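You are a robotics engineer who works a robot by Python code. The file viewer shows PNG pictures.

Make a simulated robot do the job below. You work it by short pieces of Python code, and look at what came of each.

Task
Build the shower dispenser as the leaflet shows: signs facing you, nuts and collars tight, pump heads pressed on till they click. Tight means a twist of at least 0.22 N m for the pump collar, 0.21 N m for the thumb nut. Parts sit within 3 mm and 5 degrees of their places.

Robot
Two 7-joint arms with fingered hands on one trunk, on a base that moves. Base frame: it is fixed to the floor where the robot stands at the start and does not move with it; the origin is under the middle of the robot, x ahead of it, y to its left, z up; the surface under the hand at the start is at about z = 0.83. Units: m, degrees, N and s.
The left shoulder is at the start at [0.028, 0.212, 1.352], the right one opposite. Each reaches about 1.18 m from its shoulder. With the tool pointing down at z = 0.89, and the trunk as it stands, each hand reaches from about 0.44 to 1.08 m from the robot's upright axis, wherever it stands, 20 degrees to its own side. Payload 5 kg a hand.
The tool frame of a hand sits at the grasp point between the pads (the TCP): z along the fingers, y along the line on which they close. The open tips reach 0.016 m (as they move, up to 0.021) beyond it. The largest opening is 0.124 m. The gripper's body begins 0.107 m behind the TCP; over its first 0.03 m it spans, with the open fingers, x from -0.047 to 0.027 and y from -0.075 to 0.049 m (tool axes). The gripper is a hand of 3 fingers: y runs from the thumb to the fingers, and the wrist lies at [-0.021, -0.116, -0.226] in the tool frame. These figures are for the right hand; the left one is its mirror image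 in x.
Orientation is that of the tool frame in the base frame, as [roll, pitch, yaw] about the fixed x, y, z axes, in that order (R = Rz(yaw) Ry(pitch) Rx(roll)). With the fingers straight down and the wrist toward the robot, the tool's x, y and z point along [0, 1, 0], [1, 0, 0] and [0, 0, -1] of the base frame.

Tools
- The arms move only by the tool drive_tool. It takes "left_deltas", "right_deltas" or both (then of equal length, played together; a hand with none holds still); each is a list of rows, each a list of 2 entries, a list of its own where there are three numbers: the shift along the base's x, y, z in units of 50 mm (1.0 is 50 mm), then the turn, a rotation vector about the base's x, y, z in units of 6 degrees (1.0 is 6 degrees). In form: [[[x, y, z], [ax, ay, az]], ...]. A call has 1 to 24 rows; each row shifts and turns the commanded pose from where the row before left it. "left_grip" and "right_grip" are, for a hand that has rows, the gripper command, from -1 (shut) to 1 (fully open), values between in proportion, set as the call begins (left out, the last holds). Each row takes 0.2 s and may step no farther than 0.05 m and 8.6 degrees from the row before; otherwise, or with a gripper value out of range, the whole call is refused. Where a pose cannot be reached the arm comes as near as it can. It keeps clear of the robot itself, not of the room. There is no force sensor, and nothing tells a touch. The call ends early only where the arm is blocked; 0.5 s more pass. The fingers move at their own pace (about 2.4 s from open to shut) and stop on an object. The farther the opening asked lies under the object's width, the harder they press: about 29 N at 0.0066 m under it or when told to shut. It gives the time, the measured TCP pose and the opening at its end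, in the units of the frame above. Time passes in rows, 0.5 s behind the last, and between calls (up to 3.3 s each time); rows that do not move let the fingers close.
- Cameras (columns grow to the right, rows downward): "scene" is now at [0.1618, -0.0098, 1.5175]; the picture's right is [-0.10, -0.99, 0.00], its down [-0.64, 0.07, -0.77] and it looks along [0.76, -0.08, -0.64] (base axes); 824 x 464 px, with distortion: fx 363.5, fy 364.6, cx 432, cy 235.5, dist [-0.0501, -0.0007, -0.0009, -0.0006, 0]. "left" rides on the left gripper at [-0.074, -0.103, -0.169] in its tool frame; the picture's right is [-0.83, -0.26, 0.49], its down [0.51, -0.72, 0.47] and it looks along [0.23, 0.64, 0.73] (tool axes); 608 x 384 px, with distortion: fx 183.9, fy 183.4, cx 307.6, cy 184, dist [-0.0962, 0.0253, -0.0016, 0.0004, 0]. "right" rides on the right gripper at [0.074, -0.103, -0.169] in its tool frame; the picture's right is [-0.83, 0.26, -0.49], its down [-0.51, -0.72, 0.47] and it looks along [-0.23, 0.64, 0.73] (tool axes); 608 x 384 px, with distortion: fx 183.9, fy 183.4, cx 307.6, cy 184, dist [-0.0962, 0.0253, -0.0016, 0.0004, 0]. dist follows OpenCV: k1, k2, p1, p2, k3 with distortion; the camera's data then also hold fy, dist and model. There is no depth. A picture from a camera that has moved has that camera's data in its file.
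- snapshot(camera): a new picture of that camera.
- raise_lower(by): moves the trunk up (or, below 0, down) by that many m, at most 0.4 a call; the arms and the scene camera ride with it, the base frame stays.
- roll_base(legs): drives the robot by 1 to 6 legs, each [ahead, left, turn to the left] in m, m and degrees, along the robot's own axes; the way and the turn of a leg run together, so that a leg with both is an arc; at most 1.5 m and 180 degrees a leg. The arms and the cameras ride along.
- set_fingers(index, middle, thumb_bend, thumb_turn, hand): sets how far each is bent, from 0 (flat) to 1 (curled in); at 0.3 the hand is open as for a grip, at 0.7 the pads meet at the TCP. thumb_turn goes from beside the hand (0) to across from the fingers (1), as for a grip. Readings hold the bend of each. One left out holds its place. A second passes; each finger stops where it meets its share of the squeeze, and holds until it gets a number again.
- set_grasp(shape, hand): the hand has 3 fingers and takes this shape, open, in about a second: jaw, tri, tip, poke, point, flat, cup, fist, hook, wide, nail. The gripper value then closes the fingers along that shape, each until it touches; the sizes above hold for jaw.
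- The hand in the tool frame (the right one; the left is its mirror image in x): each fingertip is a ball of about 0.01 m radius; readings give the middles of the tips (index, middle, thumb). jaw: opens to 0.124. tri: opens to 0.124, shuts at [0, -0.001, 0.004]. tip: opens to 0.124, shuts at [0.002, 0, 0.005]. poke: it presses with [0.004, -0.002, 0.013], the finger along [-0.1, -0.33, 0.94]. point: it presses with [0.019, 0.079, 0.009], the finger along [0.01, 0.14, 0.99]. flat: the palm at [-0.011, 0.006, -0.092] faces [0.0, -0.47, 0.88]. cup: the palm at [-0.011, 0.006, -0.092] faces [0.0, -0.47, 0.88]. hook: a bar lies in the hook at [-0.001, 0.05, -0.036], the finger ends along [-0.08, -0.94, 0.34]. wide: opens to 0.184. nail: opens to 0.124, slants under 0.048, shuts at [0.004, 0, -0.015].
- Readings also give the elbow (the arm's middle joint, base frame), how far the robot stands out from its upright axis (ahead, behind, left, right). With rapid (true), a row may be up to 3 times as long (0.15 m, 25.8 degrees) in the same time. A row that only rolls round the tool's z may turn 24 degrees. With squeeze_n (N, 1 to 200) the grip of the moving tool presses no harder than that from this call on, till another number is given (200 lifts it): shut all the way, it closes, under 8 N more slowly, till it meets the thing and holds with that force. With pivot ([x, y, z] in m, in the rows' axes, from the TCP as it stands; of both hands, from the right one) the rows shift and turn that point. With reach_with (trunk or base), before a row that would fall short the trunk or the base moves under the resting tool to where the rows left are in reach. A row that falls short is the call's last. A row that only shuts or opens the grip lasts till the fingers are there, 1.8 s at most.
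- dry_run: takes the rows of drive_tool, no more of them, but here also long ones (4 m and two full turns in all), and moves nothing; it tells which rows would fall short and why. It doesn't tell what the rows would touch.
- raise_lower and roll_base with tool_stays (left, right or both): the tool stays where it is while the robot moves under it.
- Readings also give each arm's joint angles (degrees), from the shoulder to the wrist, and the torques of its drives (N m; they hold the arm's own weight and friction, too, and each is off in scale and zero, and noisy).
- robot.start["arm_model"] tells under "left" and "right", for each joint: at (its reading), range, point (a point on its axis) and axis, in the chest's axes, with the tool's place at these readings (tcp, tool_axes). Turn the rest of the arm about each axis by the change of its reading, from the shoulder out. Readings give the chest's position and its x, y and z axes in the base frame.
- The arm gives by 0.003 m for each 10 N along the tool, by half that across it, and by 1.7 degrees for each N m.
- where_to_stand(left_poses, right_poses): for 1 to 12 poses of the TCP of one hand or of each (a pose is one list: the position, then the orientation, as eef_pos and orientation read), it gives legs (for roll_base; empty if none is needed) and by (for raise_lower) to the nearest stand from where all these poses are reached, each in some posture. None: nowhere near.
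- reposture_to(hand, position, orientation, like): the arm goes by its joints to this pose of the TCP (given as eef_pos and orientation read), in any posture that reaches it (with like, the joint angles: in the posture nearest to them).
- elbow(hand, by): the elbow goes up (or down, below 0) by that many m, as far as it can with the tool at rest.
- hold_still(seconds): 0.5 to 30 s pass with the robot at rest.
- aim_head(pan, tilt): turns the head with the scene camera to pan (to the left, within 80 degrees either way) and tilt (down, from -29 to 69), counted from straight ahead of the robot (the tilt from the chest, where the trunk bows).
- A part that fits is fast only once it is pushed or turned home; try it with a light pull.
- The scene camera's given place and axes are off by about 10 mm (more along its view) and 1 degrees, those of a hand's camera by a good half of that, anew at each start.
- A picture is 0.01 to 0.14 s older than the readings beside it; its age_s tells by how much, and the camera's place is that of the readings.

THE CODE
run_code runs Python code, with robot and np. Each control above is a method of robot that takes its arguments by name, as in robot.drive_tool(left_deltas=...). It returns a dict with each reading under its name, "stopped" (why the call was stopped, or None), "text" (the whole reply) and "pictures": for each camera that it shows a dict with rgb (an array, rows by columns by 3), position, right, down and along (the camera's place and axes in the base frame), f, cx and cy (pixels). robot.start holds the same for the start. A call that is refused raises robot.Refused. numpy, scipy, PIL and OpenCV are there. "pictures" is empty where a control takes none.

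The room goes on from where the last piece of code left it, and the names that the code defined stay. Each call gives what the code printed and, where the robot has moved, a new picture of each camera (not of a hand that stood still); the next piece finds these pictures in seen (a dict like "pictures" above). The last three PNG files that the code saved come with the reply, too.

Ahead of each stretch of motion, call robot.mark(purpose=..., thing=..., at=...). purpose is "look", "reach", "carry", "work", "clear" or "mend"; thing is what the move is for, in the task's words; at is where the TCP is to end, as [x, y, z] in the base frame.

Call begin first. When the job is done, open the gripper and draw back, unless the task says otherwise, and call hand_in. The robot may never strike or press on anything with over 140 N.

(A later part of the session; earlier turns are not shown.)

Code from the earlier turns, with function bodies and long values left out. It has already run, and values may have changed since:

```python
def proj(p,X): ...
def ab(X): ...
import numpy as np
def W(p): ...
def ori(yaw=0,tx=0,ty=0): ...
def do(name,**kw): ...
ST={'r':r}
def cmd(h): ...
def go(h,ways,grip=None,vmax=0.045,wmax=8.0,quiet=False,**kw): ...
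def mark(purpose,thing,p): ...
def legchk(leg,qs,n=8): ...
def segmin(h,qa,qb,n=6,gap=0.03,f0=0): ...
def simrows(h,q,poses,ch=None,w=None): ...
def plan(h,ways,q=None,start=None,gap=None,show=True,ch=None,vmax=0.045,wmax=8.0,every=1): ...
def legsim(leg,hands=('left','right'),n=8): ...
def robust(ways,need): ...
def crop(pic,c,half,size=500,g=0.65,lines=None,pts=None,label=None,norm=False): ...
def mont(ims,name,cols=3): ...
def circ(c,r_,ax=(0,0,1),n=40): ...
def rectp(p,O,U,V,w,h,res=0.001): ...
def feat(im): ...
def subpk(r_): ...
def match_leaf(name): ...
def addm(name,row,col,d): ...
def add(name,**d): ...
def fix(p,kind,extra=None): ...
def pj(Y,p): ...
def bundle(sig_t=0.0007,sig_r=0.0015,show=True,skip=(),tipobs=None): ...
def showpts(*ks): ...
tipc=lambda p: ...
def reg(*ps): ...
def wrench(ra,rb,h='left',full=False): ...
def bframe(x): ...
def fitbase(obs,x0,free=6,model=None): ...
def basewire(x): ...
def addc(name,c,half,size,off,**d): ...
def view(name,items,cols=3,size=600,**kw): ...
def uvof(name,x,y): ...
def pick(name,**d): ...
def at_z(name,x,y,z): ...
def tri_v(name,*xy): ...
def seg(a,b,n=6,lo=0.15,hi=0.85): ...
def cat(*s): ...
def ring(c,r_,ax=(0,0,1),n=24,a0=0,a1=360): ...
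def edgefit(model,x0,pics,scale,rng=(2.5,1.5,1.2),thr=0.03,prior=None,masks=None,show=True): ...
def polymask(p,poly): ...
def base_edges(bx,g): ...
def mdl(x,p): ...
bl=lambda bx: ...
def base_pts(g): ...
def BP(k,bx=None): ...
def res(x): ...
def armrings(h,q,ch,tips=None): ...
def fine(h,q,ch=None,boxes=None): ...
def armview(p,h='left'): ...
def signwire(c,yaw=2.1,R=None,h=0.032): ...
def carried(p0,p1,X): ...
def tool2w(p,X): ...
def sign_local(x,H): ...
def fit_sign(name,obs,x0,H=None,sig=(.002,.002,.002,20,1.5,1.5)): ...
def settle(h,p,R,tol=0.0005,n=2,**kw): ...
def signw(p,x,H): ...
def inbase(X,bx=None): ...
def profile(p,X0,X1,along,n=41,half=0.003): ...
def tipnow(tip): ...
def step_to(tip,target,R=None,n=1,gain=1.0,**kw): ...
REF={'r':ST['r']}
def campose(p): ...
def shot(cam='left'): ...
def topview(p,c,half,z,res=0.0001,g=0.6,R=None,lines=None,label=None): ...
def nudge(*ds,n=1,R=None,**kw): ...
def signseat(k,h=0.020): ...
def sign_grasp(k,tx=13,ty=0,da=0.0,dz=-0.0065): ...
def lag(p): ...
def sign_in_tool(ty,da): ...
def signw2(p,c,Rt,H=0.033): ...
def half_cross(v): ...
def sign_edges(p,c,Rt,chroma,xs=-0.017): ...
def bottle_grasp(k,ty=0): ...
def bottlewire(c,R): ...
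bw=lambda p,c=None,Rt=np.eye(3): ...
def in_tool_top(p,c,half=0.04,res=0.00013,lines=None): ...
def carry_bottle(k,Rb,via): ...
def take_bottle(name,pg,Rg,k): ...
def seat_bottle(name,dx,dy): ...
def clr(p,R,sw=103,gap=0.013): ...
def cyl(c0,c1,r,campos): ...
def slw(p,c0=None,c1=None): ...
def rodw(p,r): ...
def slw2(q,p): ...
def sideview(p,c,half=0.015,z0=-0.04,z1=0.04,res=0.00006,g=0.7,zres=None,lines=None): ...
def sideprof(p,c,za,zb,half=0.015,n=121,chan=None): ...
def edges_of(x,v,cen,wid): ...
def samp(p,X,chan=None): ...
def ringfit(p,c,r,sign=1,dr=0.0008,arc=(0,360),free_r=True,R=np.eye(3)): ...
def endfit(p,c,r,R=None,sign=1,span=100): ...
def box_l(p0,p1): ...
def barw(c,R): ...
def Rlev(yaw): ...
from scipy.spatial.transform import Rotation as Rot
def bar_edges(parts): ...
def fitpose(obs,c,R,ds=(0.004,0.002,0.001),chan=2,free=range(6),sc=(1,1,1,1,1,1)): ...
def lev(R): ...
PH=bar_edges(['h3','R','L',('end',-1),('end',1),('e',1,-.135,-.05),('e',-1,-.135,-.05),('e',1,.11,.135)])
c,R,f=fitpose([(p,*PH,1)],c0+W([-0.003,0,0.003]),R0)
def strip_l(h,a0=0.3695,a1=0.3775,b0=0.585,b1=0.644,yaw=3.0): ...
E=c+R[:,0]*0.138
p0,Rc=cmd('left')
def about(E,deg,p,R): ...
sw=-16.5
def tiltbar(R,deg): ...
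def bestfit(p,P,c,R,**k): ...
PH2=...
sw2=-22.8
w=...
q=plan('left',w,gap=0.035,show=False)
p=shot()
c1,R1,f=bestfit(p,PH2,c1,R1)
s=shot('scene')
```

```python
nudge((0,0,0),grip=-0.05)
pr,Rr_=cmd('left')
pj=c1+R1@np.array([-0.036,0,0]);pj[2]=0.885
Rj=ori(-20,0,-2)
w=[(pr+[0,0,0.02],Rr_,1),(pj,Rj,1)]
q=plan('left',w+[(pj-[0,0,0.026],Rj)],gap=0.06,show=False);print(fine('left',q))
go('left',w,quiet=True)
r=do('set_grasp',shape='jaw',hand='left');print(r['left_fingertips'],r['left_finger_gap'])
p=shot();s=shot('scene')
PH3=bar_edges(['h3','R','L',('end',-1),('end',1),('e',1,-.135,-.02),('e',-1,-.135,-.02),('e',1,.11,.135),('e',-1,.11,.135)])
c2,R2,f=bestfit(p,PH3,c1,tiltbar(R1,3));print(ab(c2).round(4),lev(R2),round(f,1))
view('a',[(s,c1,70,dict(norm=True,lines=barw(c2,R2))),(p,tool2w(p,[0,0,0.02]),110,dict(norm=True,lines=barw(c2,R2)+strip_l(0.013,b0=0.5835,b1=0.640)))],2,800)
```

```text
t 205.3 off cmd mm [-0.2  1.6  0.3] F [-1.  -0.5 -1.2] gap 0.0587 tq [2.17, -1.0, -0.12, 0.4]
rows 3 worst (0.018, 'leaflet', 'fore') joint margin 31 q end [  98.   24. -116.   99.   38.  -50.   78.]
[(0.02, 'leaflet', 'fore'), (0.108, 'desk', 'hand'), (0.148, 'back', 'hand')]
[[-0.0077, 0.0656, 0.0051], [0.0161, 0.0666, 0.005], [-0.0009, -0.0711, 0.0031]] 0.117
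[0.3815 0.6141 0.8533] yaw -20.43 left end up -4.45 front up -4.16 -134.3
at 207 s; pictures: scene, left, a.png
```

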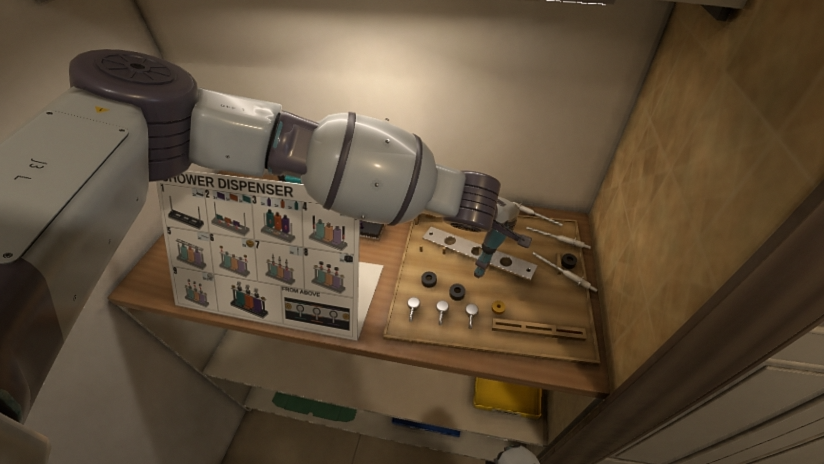

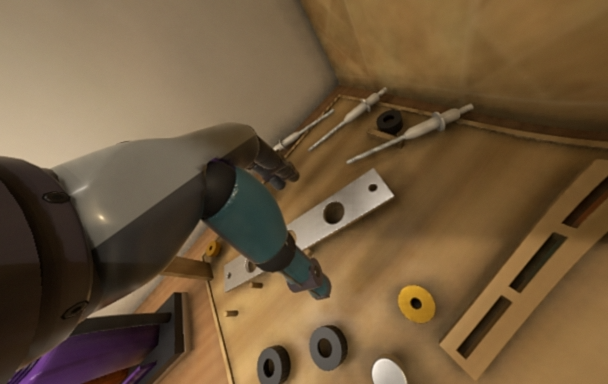

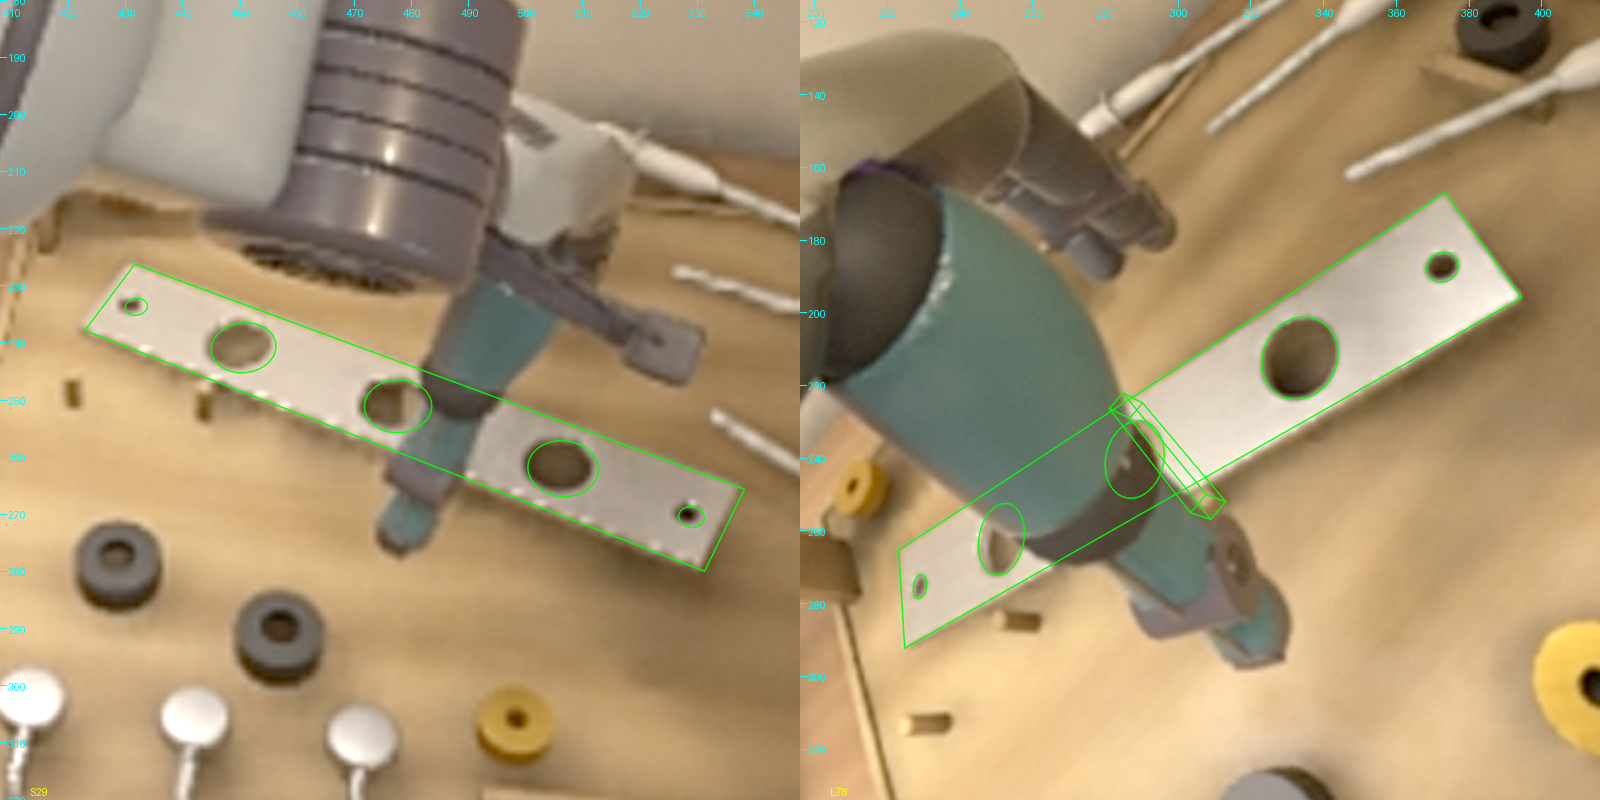

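```python
Rj=ori(-20.4,0,-1)
pj=c2+R2@np.array([-0.036,-0.0005,0])+W([0,0.0012,0]);pj[2]=0.856
mark('reach','silver bar',pj)
go('left',[(pj+[0,0,0.008],Rj,4),(pj,Rj,2)],grip=-0.1,quiet=True);REF['r']=ST['r']
p=shot();print(lag(p),((tool2w(p,p['tips'])-c2)@R2*1000).round(1))
go('left',[(pj,Rj,1)],grip=-1,squeeze_n=18);print(ST['r']['left_fingertips'],wrench(REF['r'],ST['r']))
assert 0.034<ST['r']['left_finger_gap']<0.046
mark('carry','silver bar',W([0.725,0.685,0.97]))
go('left',[(pj+[0,0,0.008],Rj,1),(pj+[0,0,0.03],Rj,2)],quiet=True)
p=shot();s=shot('scene');print(lag(p),ST['r']['left_fingertips'],ST['r']['left_finger_gap'],wrench(REF['r'],ST['r'],full=True))
c3,R3,f=bestfit(p,PH2,c2+[0,0,0.029],R2);print(ab(c3).round(4),lev(R3),round(f,1),((tool2w(p,p['tips'])-c3)@R3*1000).round(1))
view('a',[(s,c3,70,dict(norm=True,lines=barw(c3,R3))),(p,tool2w(p,[0,0,0.0]),110,dict(norm=True,lines=barw(c3,R3)))],2,800)
```

```text
[-0.2 -2.5  0.8] [[-44.5 -36.6  -7.8]
 [-20.7 -37.   -5.7]
 [-36.4  42.4  -0.3]]
t 210.5 stop None | left tcp [0.3491 0.6017 0.8557] ori [-20.3   0.1  -1.1] gap 0.0368 sw 106 q [  97.    24.7 -115.2   98.4   37.8  -48.5   77.4] tq [41.77, -3.58, 20.05, 2.07, -1.05, -0.08, 0.5] (0.013, 'leaflet', 'fore')
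   err mm [ 1.5 -1.6 -0.3] deg [0.06 0.13 0.1 ]
[[-0.0081, 0.0262, 0.005], [0.0161, 0.0276, 0.0047], [0.0005, -0.0316, 0.003]] [-0.3  0.  -0.1]
[ 0.7 -2.7 -0.6] [[-0.008, 0.0052, 0.0006], [0.0156, 0.0121, 0.0016], [-0.0009, -0.0081, 0.0002]] 0.013 (array([-2. ,  2.3,  0.9]), array([ 0.89,  0.51, -0.02]))
[0.3791 0.6062 0.8843] yaw -21.83 left end up -6.93 front up -18.24 -17.9 [[-38.3  -9.6  -7.8]
 [-14.6 -16.3  -7.6]
 [-31.6   2.7  -2.2]]
at 212 s; pictures: scene, left, a.png
```

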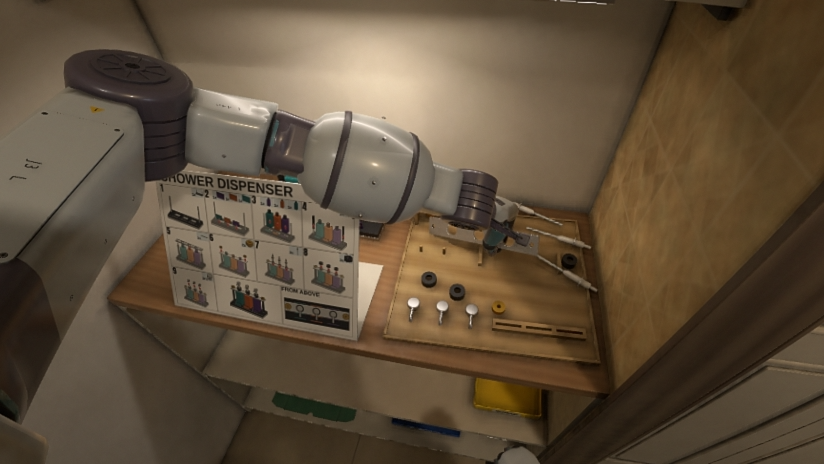

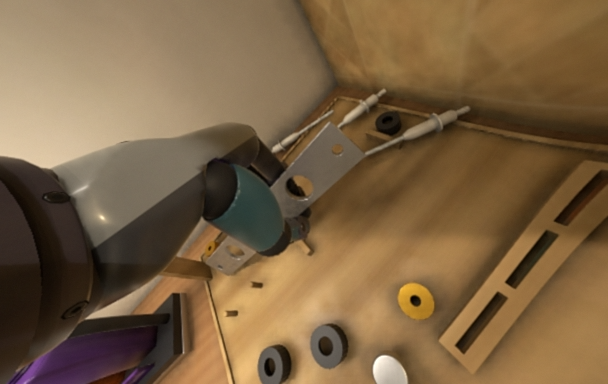

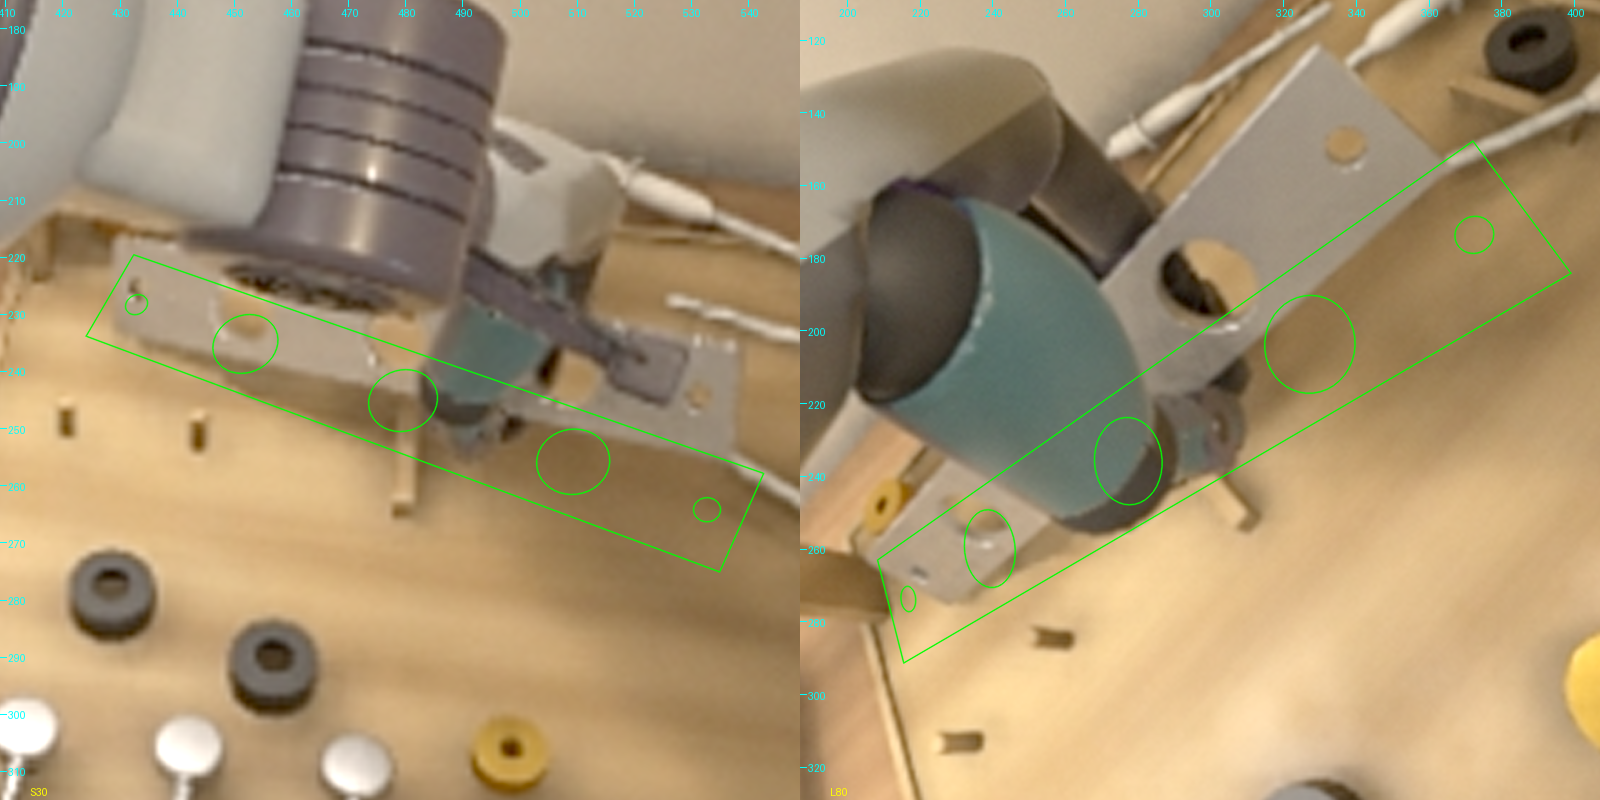

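```python
p=shot();s=shot('scene');print(ST['r']['left_fingertips'],ST['r']['left_finger_gap'],ST['r']['left_bend'])
view('a',[(p,np.array([318,165]),55,dict(norm=True)),(p,np.array([235,255]),35,dict(norm=True)),(s,np.array([455,230]),35,dict(norm=True)),(s,np.array([515,240]),35,dict(norm=True))],2,750)
```

```text
[[-0.008, 0.0052, 0.0006], [0.0156, 0.0121, 0.0016], [-0.0009, -0.0081, 0.0002]] 0.013 [0.72, 0.7, 0.66, 1.0]
at 212 s; pictures: a.png
```

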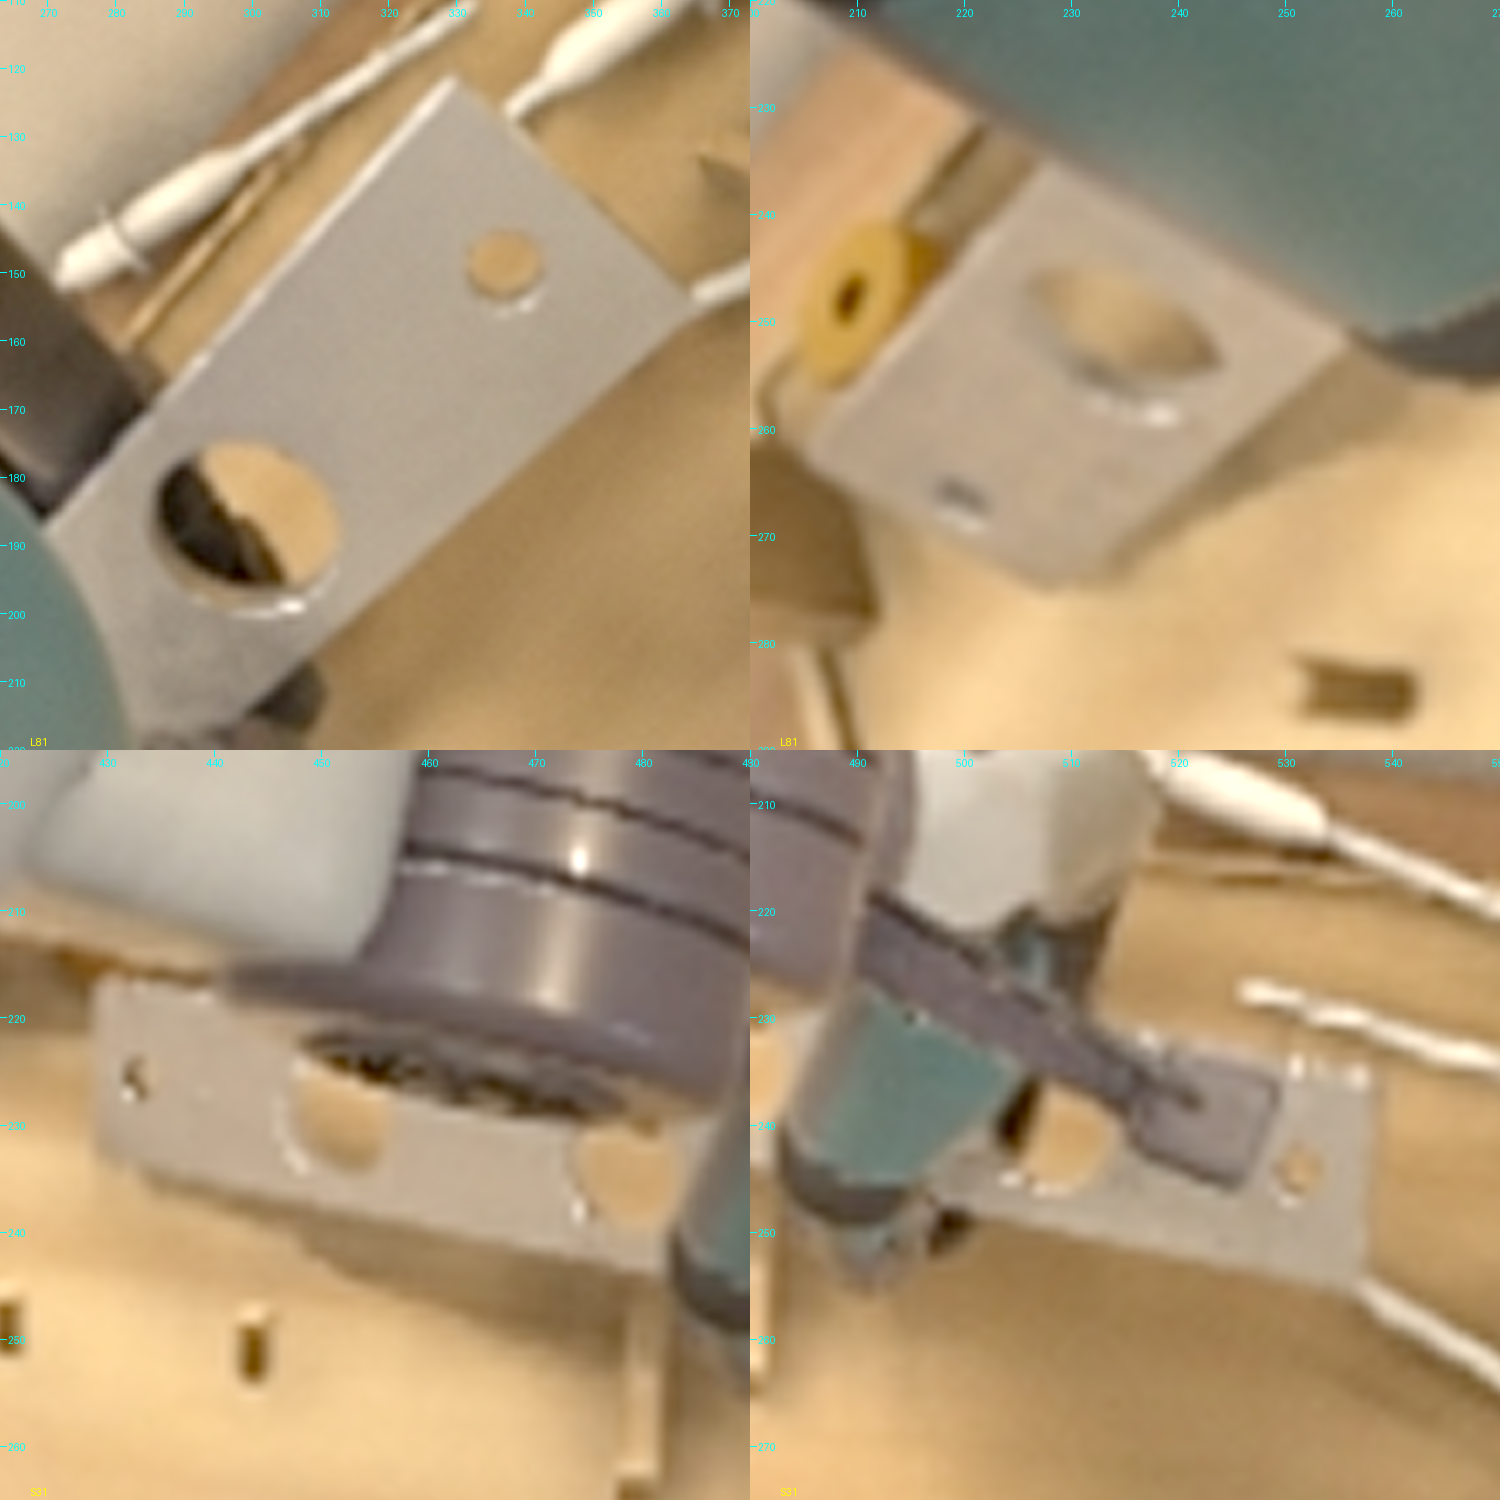

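```python
from scipy.optimize import least_squares
def pnp(obs,c,R):
    def un(x):return c+x[:3],Rot.from_rotvec(x[3:]).as_matrix()@R
    def f(x):
        cc,RR=un(x);return np.concatenate([np.ravel(proj(q,cc+RR@np.array(P)))-uv for q,P,uv in obs])
    o=least_squares(f,np.zeros(6),loss='soft_l1');return *un(o.x),o.fun.reshape(-1,2)
obs=[(p,[-.138,-.021,0],(329.8,122.5)),(p,[-.138,.021,0],(364.8,155)),(p,[-.1247,0,0],(337.2,149.6)),(p,[-.0718,0,0],(299,187.3)),(p,[.138,-.021,0],(205.5,262.5)),(p,[.138,.021,0],(228.5,275.3)),(p,[.1247,0,0],(219.7,266.8)),(p,[.0718,0,0],(234,252)),
 (s,[.138,-.021,0],(428.7,217.3)),(s,[.138,.021,0],(429.3,233.3)),(s,[.1247,0,0],(432.5,226)),(s,[-.1247,0,0],(531,244.6)),(s,[-.138,.021,0],(537.3,255.6)),(s,[-.138,-.021,0],(538,236.5)),(s,[0,0,0],(478.3,235))]
c4,R4,res=pnp(obs,c3,R3@Rot.from_rotvec([-1.2,0,0]).as_matrix());print(ab(c4),lev(R4),res.round(1).tolist())
print('normal',ab(R4[:,2]).round(2),'y',ab(R4[:,1]).round(2))
for x in(.138,-.138):
    for y in(.021,-.021):print(x,y,ab(c4+R4@[x,y,-0.002]).round(4))
print('tips in bar',((tool2w(p,p['tips'])-c4)@R4*1000).round(1))
print('bar axes in tool',(p['pose'][1].T@R4).round(2),((c4-p['pose'][0])@p['pose'][1]*1000).round(1))
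view('a',[(s,c4,70,dict(norm=True,lines=barw(c4,R4))),(p,tool2w(p,[0,0,0.0]),110,dict(norm=True,lines=barw(c4,R4)+[circ(tool2w(p,t),0.01,p['along']) for t in p['tips']]))],2,800)
```

```text
[0.3839 0.6256 0.8952] yaw -21.10 left end up -17.05 front up -58.96 [[-0.3, -0.2], [-0.2, -0.2], [-0.5, 0.5], [-0.1, 0.3], [-1.0, 0.7], [-0.3, 0.3], [0.1, -0.5], [0.7, -0.5], [0.5, -0.1], [-0.1, 0.4], [1.1, 0.3], [0.6, 0.8], [-0.4, 0.6], [0.7, 0.2], [0.3, 0.1]]
normal [ 0.44 -0.79  0.42] y [-0.09 -0.51 -0.86]
0.138 0.021 [0.5043 0.664  0.8359]
0.138 -0.021 [0.5079 0.6854 0.8719]
-0.138 0.021 [0.2582 0.569  0.9169]
-0.138 -0.021 [0.2617 0.5903 0.9528]
tips in bar [[-44.8  24.6  -6.3]
 [-22.   15.9  -9.4]
 [-38.4  28.2   6.8]]
bar axes in tool [[ 0.95 -0.27  0.15]
 [ 0.01 -0.45 -0.9 ]
 [ 0.31  0.85 -0.42]] [42.3 11.1 -9.1]
at 212 s; pictures: a.png
```

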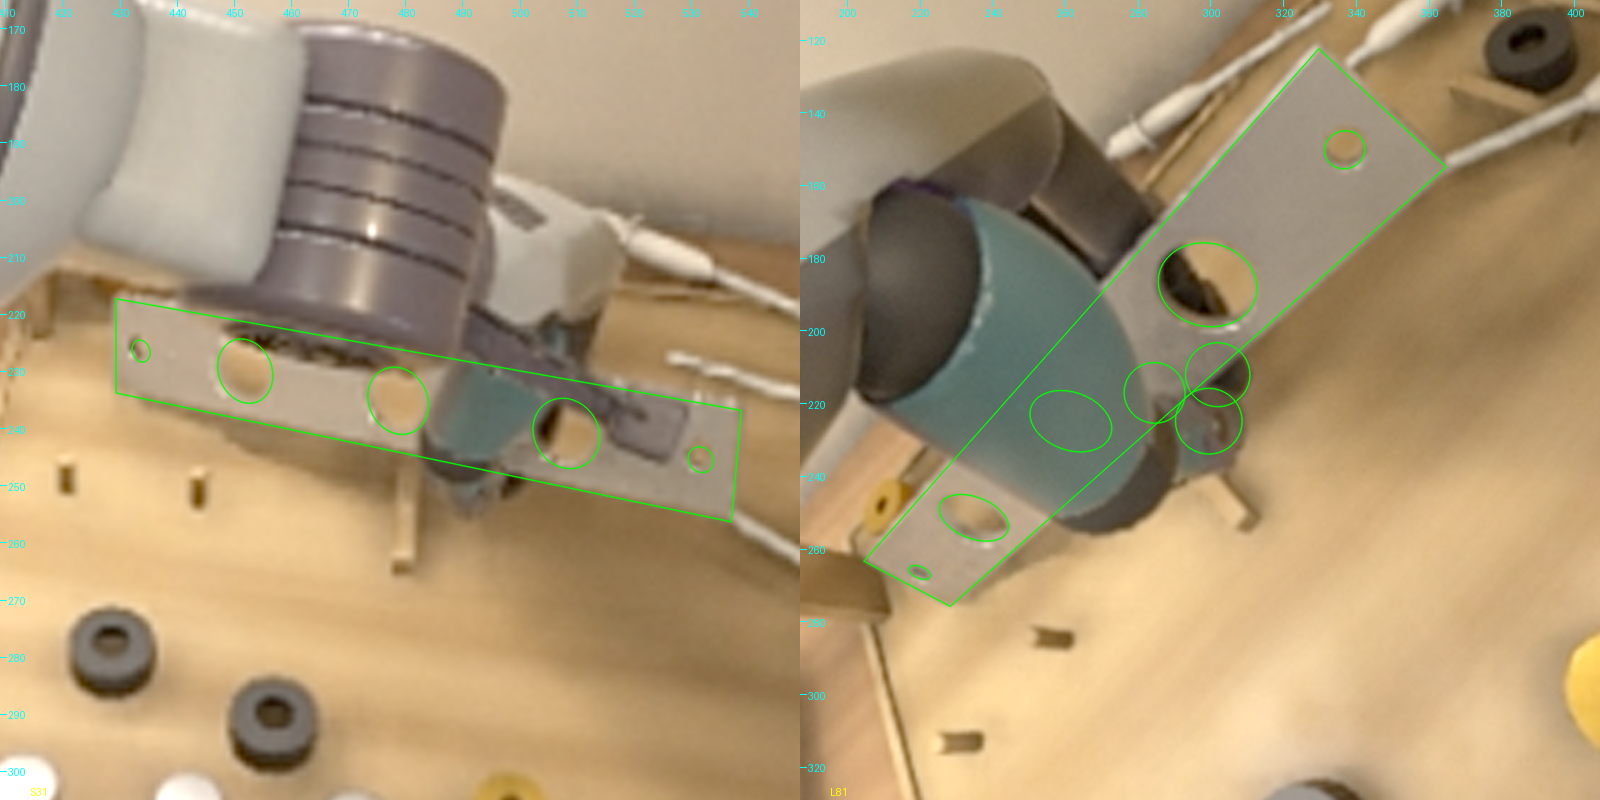

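```python
pc,Rc=cmd('left');print(ab(pc))
pd=pc+W([-0.038,-0.038,0]);pd[2]=0.8545
back=Rc[:,1]
w=[(pc+(pd-pc)*[0.5,0.5,0.25],Rc,2),(pd+[0,0,0.010],Rc,2),(pd,Rc,2)]
w2=[(pd+back*0.02+[0,0,0.002],Rc,6)]
q=plan('left',w+w2,gap=0.03,show=False);print(fine('left',q))
mark('mend','silver bar',pd)
go('left',w)
p=shot();s=shot('scene')
view('a',[(s,W([0.35,0.6,0.86]),75,dict(norm=True,lines=strip_l(0.013,b0=0.5835,b1=0.640))),(p,tool2w(p,[0,0,0.0]),110,dict(norm=True))],2,800)
```

```text
[0.3476 0.6033 0.886 ]
rows 12 worst (0.034, 'leaflet', 'fore') joint margin 32 q end [  97.   21. -115.   99.   37.  -52.   81.]
[(0.038, 'leaflet', 'fore'), (0.106, 'desk', 'hand'), (0.141, 'rightwall', 'cam')]
t 213.4 stop None | left tcp [0.3099 0.563  0.855 ] ori [-20.3   0.1  -1.1] gap 0.0019 sw 104 q [  96.2   22.1 -114.9  102.4   34.9  -53.8   82.5] tq [41.3, -2.53, 19.35, 3.2, -1.19, -0.15, 0.34] (0.038, 'leaflet', 'fore')
   err mm [ 0.3 -2.3  0.5] deg [0.06 0.13 0.1 ]
at 213 s; pictures: scene, left, a.png
```

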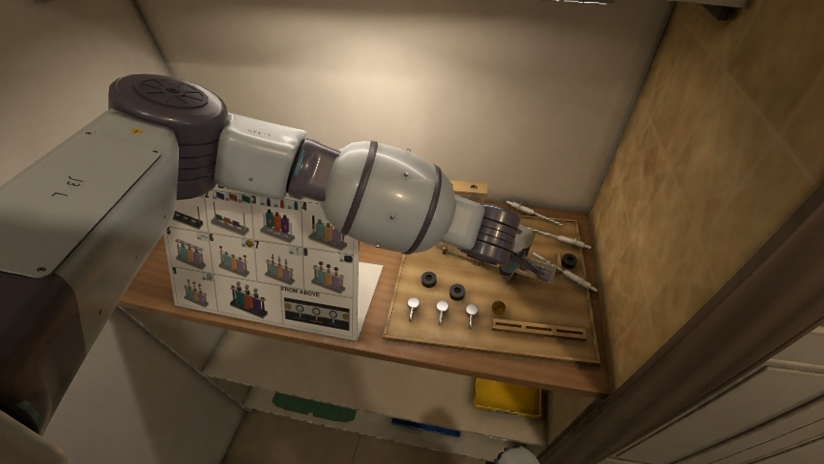

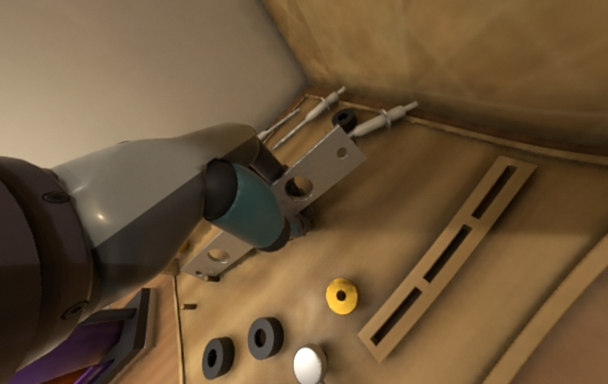

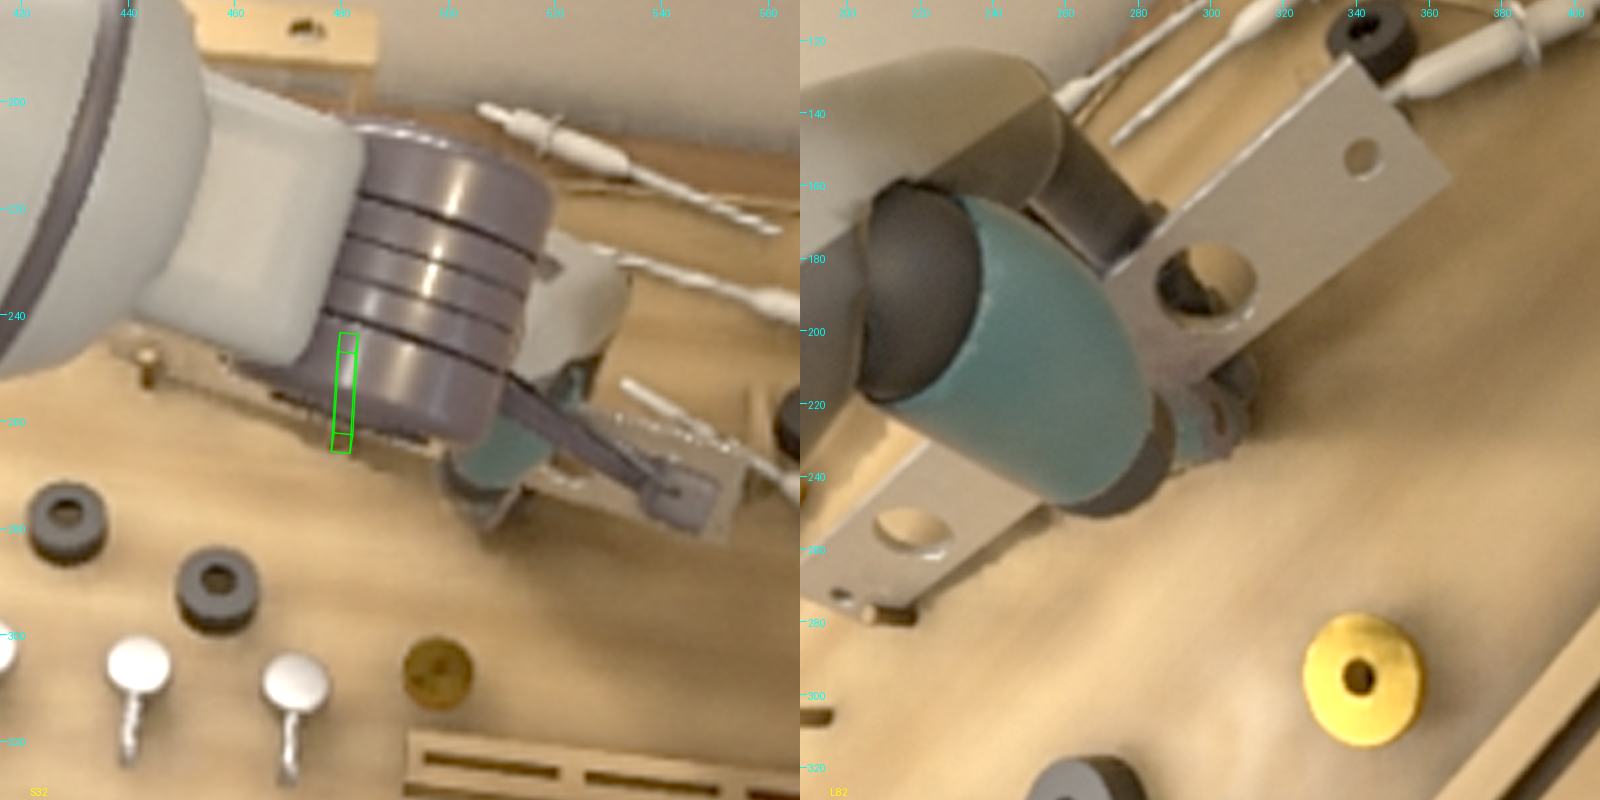

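```python
def px(x,y,c=(297,213),half=110,size=800,off=800): return (c[0]-half+(x-off)*2*half/size, c[1]-half+y*2*half/size)
cc=np.ravel(proj(p,tool2w(p,[0,0,0.0])));print(cc)
view('a',[(p,np.array([325,165]),50,dict(norm=True)),(p,np.array([215,260]),35,dict(norm=True))],2,750)
obs=[(p,[-.138,-.021,0],px(1350,57,cc)),(p,[-.138,.021,0],px(1452,177,cc)),(p,[-.1247,0,0],px(1363,158,cc)),(p,[-.0718,0,0],px(1206,287,cc)),(p,[.1247,0,0],px(843,596,cc)),(p,[.0718,0,0],px(913,531,cc))]
c5,R5,res=pnp(obs,c4+(pd-pc),R4);print(ab(c5),lev(R5),res.round(1).tolist())
for x in(.138,.038,-.038,-.138):
    print(x,[ab(c5+R5@[x,y,-0.002]).round(4) for y in(.021,-.021)])
print('tips in bar',((tool2w(p,p['tips'])-c5)@R5*1000).round(1))
view('b',[(s,c5,75,dict(norm=True,lines=barw(c5,R5))),(p,tool2w(p,[0,0,0.0]),115,dict(norm=True,lines=barw(c5,R5)+strip_l(0.013,b0=0.5835,b1=0.640)))],2,800)
```

```text
[296.7553 218.8763]
[0.348  0.5831 0.8775] yaw -18.62 left end up -8.55 front up -69.58 [[0.3, -0.1], [-0.0, 0.1], [-0.5, -0.3], [0.1, 0.1], [-0.3, -0.5], [0.4, 0.6]]
0.138 [array([0.476 , 0.6211, 0.8367]), array([0.4773, 0.6357, 0.8761])]
0.038 [array([0.3823, 0.5895, 0.8516]), array([0.3836, 0.6041, 0.8909])]
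-0.038 [array([0.3111, 0.5655, 0.8629]), array([0.3124, 0.5801, 0.9022])]
-0.138 [array([0.2174, 0.534 , 0.8777]), array([0.2187, 0.5486, 0.9171])]
tips in bar [[-48.5  32.5  -8.8]
 [-24.3  28.1  -6.6]
 [-39.3  32.5   2.2]]
at 213 s; pictures: a.png, b.png
```

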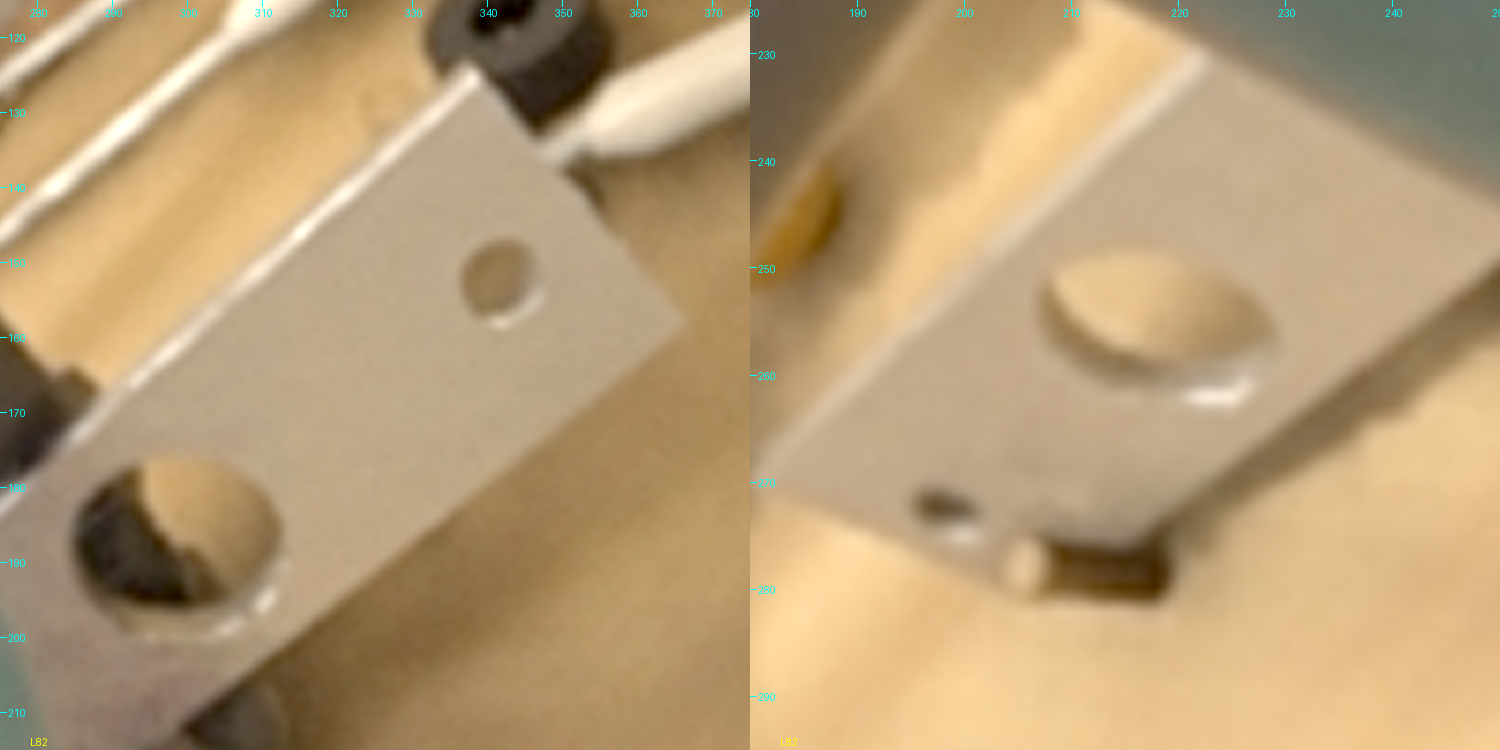

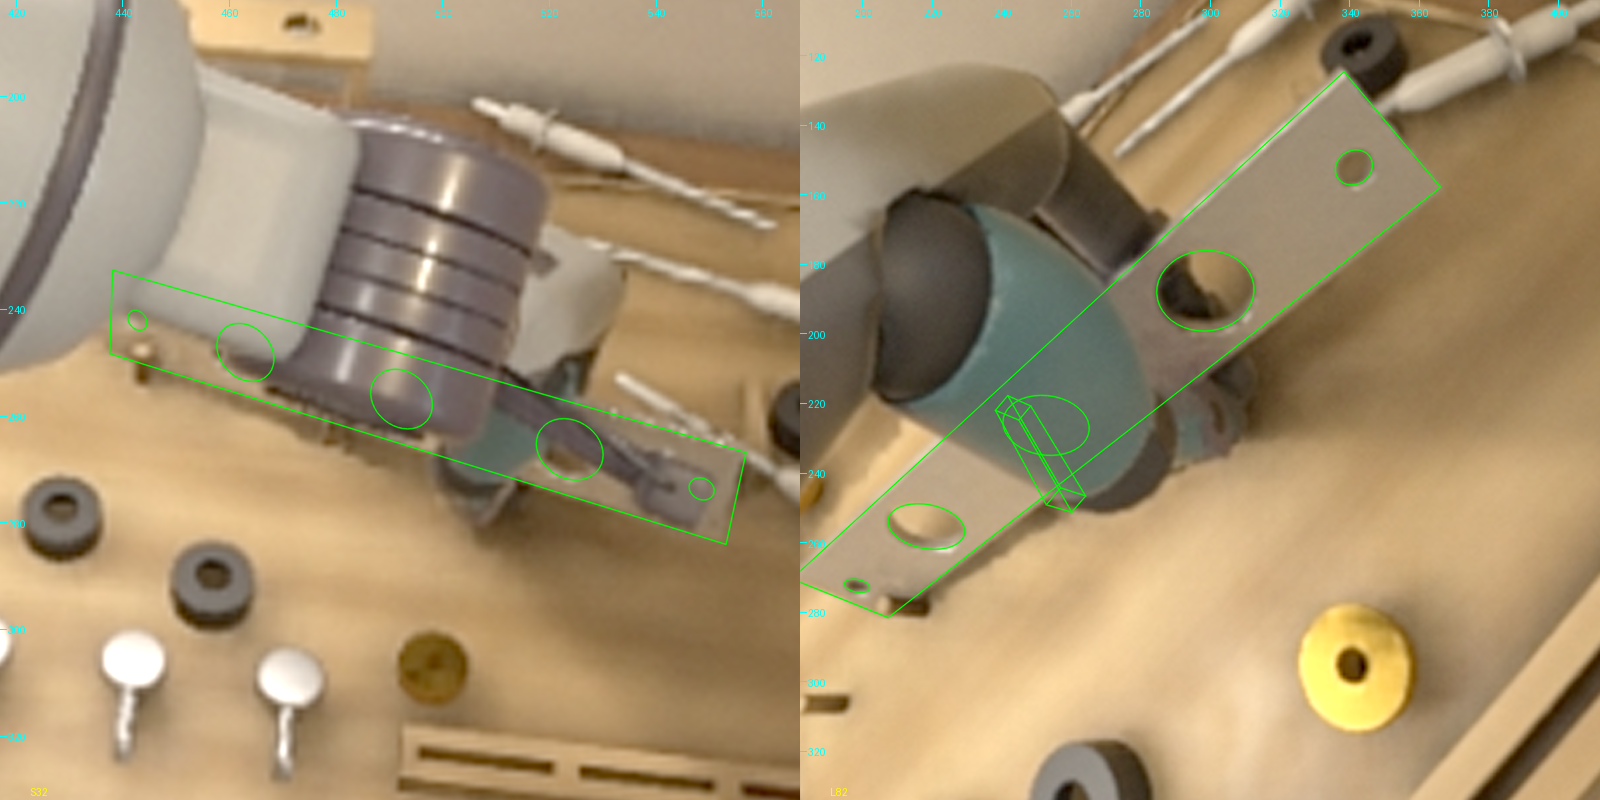

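```python
pd2=pd+back*0.006-[0,0,0.001]
go('left',[(pd2,Rc,1)],quiet=True)
go('left',[(pd2+back*0.002,Rc,2),(pd2+back*0.02,Rc,5)],grip=0.15)
p=shot();s=shot('scene');print(ST['r']['left_fingertips'])
c6,R6,f=bestfit(p,PH3,W([0.343,0.607,0.853]),tiltbar(Rlev(-19),-4));print(ab(c6).round(4),lev(R6),round(f,1))
view('a',[(s,W([0.35,0.6,0.86]),75,dict(norm=True)),(p,tool2w(p,[0,0,0.0]),110,dict(norm=True,lines=barw(c6,R6)+strip_l(0.013,b0=0.5835,b1=0.640)))],2,800)
```

```text
t 216.0 stop None | left tcp [0.3016 0.5876 0.8547] ori [-20.5  -0.1  -1.1] gap 0.0724 sw 104 q [  96.3   20.2 -114.6   98.1   36.8  -51.7   80.6] tq [40.24, -2.46, 18.42, 2.08, -0.95, -0.29, 0.39] (0.034, 'leaflet', 'fore')
   err mm [ 1.  -2.1  1.2] deg [-0.13  0.06 -0.1 ]
[[-0.0085, 0.0441, 0.0054], [0.0147, 0.0456, 0.0042], [0.0006, -0.0495, 0.0031]]
[0.3375 0.5938 0.8634] yaw -24.30 left end up -0.55 front up -51.50 -21.4
at 216 s; pictures: scene, left, a.png
```

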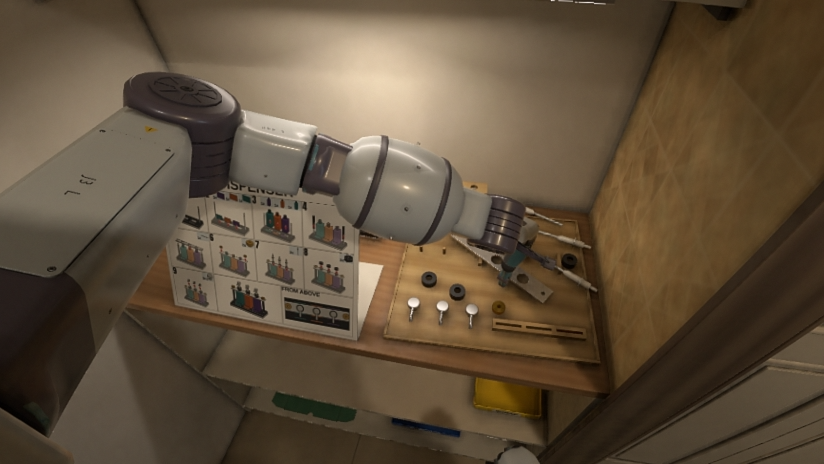

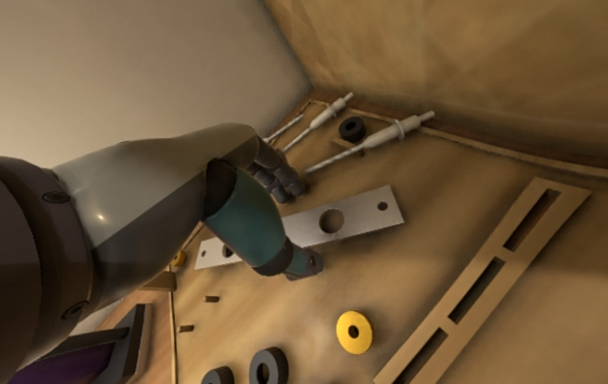

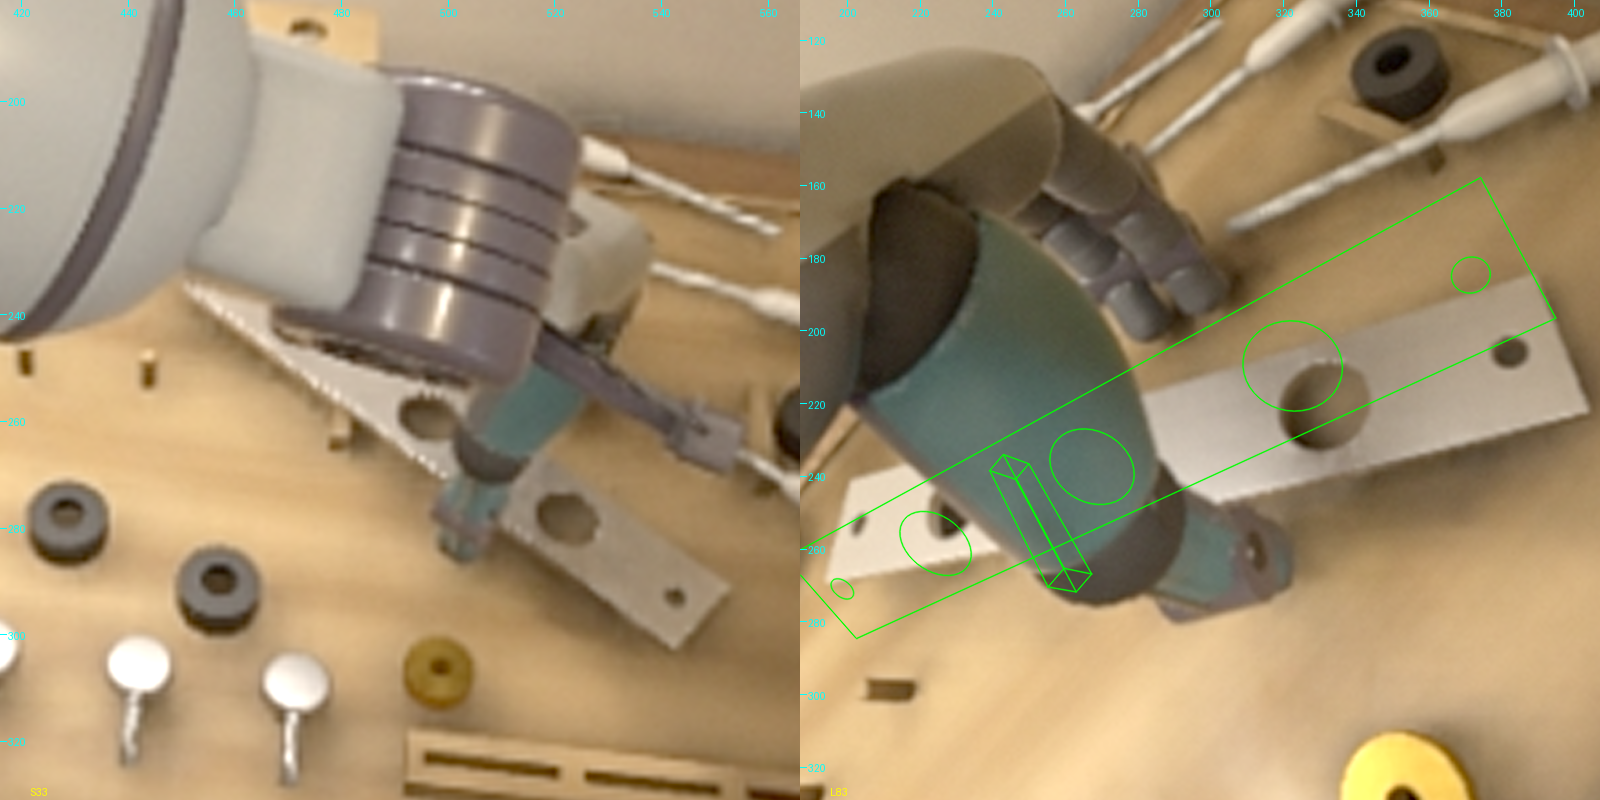

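```python
cc=np.ravel(proj(p,tool2w(p,[0,0,0.0])))
obs=[(p,[-.138,-.021,0],px(1535,273,cc)),(p,[-.138,.021,0],px(1590,410,cc)),(p,[-.1247,0,0],px(1509,352,cc)),(p,[-.0718,0,0],px(1325,406,cc)),(p,[.1247,0,0],px(859,524,cc)),(p,[.138,.021,0],px(827,582,cc)),(p,[.138,-.021,0],px(851,479,cc))]
c6,R6,res=pnp(obs,W([0.343,0.607,0.853]),Rlev(-35));print(ab(c6),lev(R6),res.round(1).tolist())
PH4=bar_edges(['h3','R','L',('end',-1),('end',1),('e',1,-.135,-.045),('e',-1,-.135,-.03),('e',1,.06,.135),('e',-1,.11,.135)])
c6,R6,f=fitpose([(p,*PH4,1)],c6,R6,ds=(0.002,0.001));print(ab(c6),lev(R6),f)
for x in(.138,.038,0,-.138):
    print(x,[ab(c6+R6@[x,y,0]).round(4) for y in(.021,-.021)])
print('tips in bar',((tool2w(p,p['tips'])-c6)@R6*1000).round(1))
view('b',[(s,c6,75,dict(norm=True,lines=barw(c6,R6)+strip_l(0.013,b0=0.5835,b1=0.640))),(p,tool2w(p,[0,0,0.0]),115,dict(norm=True,lines=barw(c6,R6)+strip_l(0.013,b0=0.5835,b1=0.640)))],2,800)
```

```text
[0.3341 0.5986 0.8514] yaw -33.22 left end up 3.91 front up 1.02 [[-0.1, -0.0], [-0.1, 0.3], [0.2, 0.0], [-0.1, -0.5], [0.4, -0.1], [-0.3, 0.2], [-0.0, 0.0]]
[0.3343 0.5979 0.852 ] yaw -33.17 left end up 3.90 front up 0.58 -134.74457585149082
0.138 [array([0.461 , 0.6557, 0.8616]), array([0.4381, 0.6908, 0.8612])]
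0.038 [array([0.3775, 0.6011, 0.8548]), array([0.3546, 0.6363, 0.8544])]
0 [array([0.3458, 0.5804, 0.8522]), array([0.3228, 0.6155, 0.8518])]
-0.138 [array([0.2305, 0.505 , 0.8428]), array([0.2076, 0.5402, 0.8424])]
tips in bar [[-33.2 -55.1   0.2]
 [-10.2 -51.5   0.2]
 [-44.8  38.2   2.3]]
at 216 s; pictures: b.png
```

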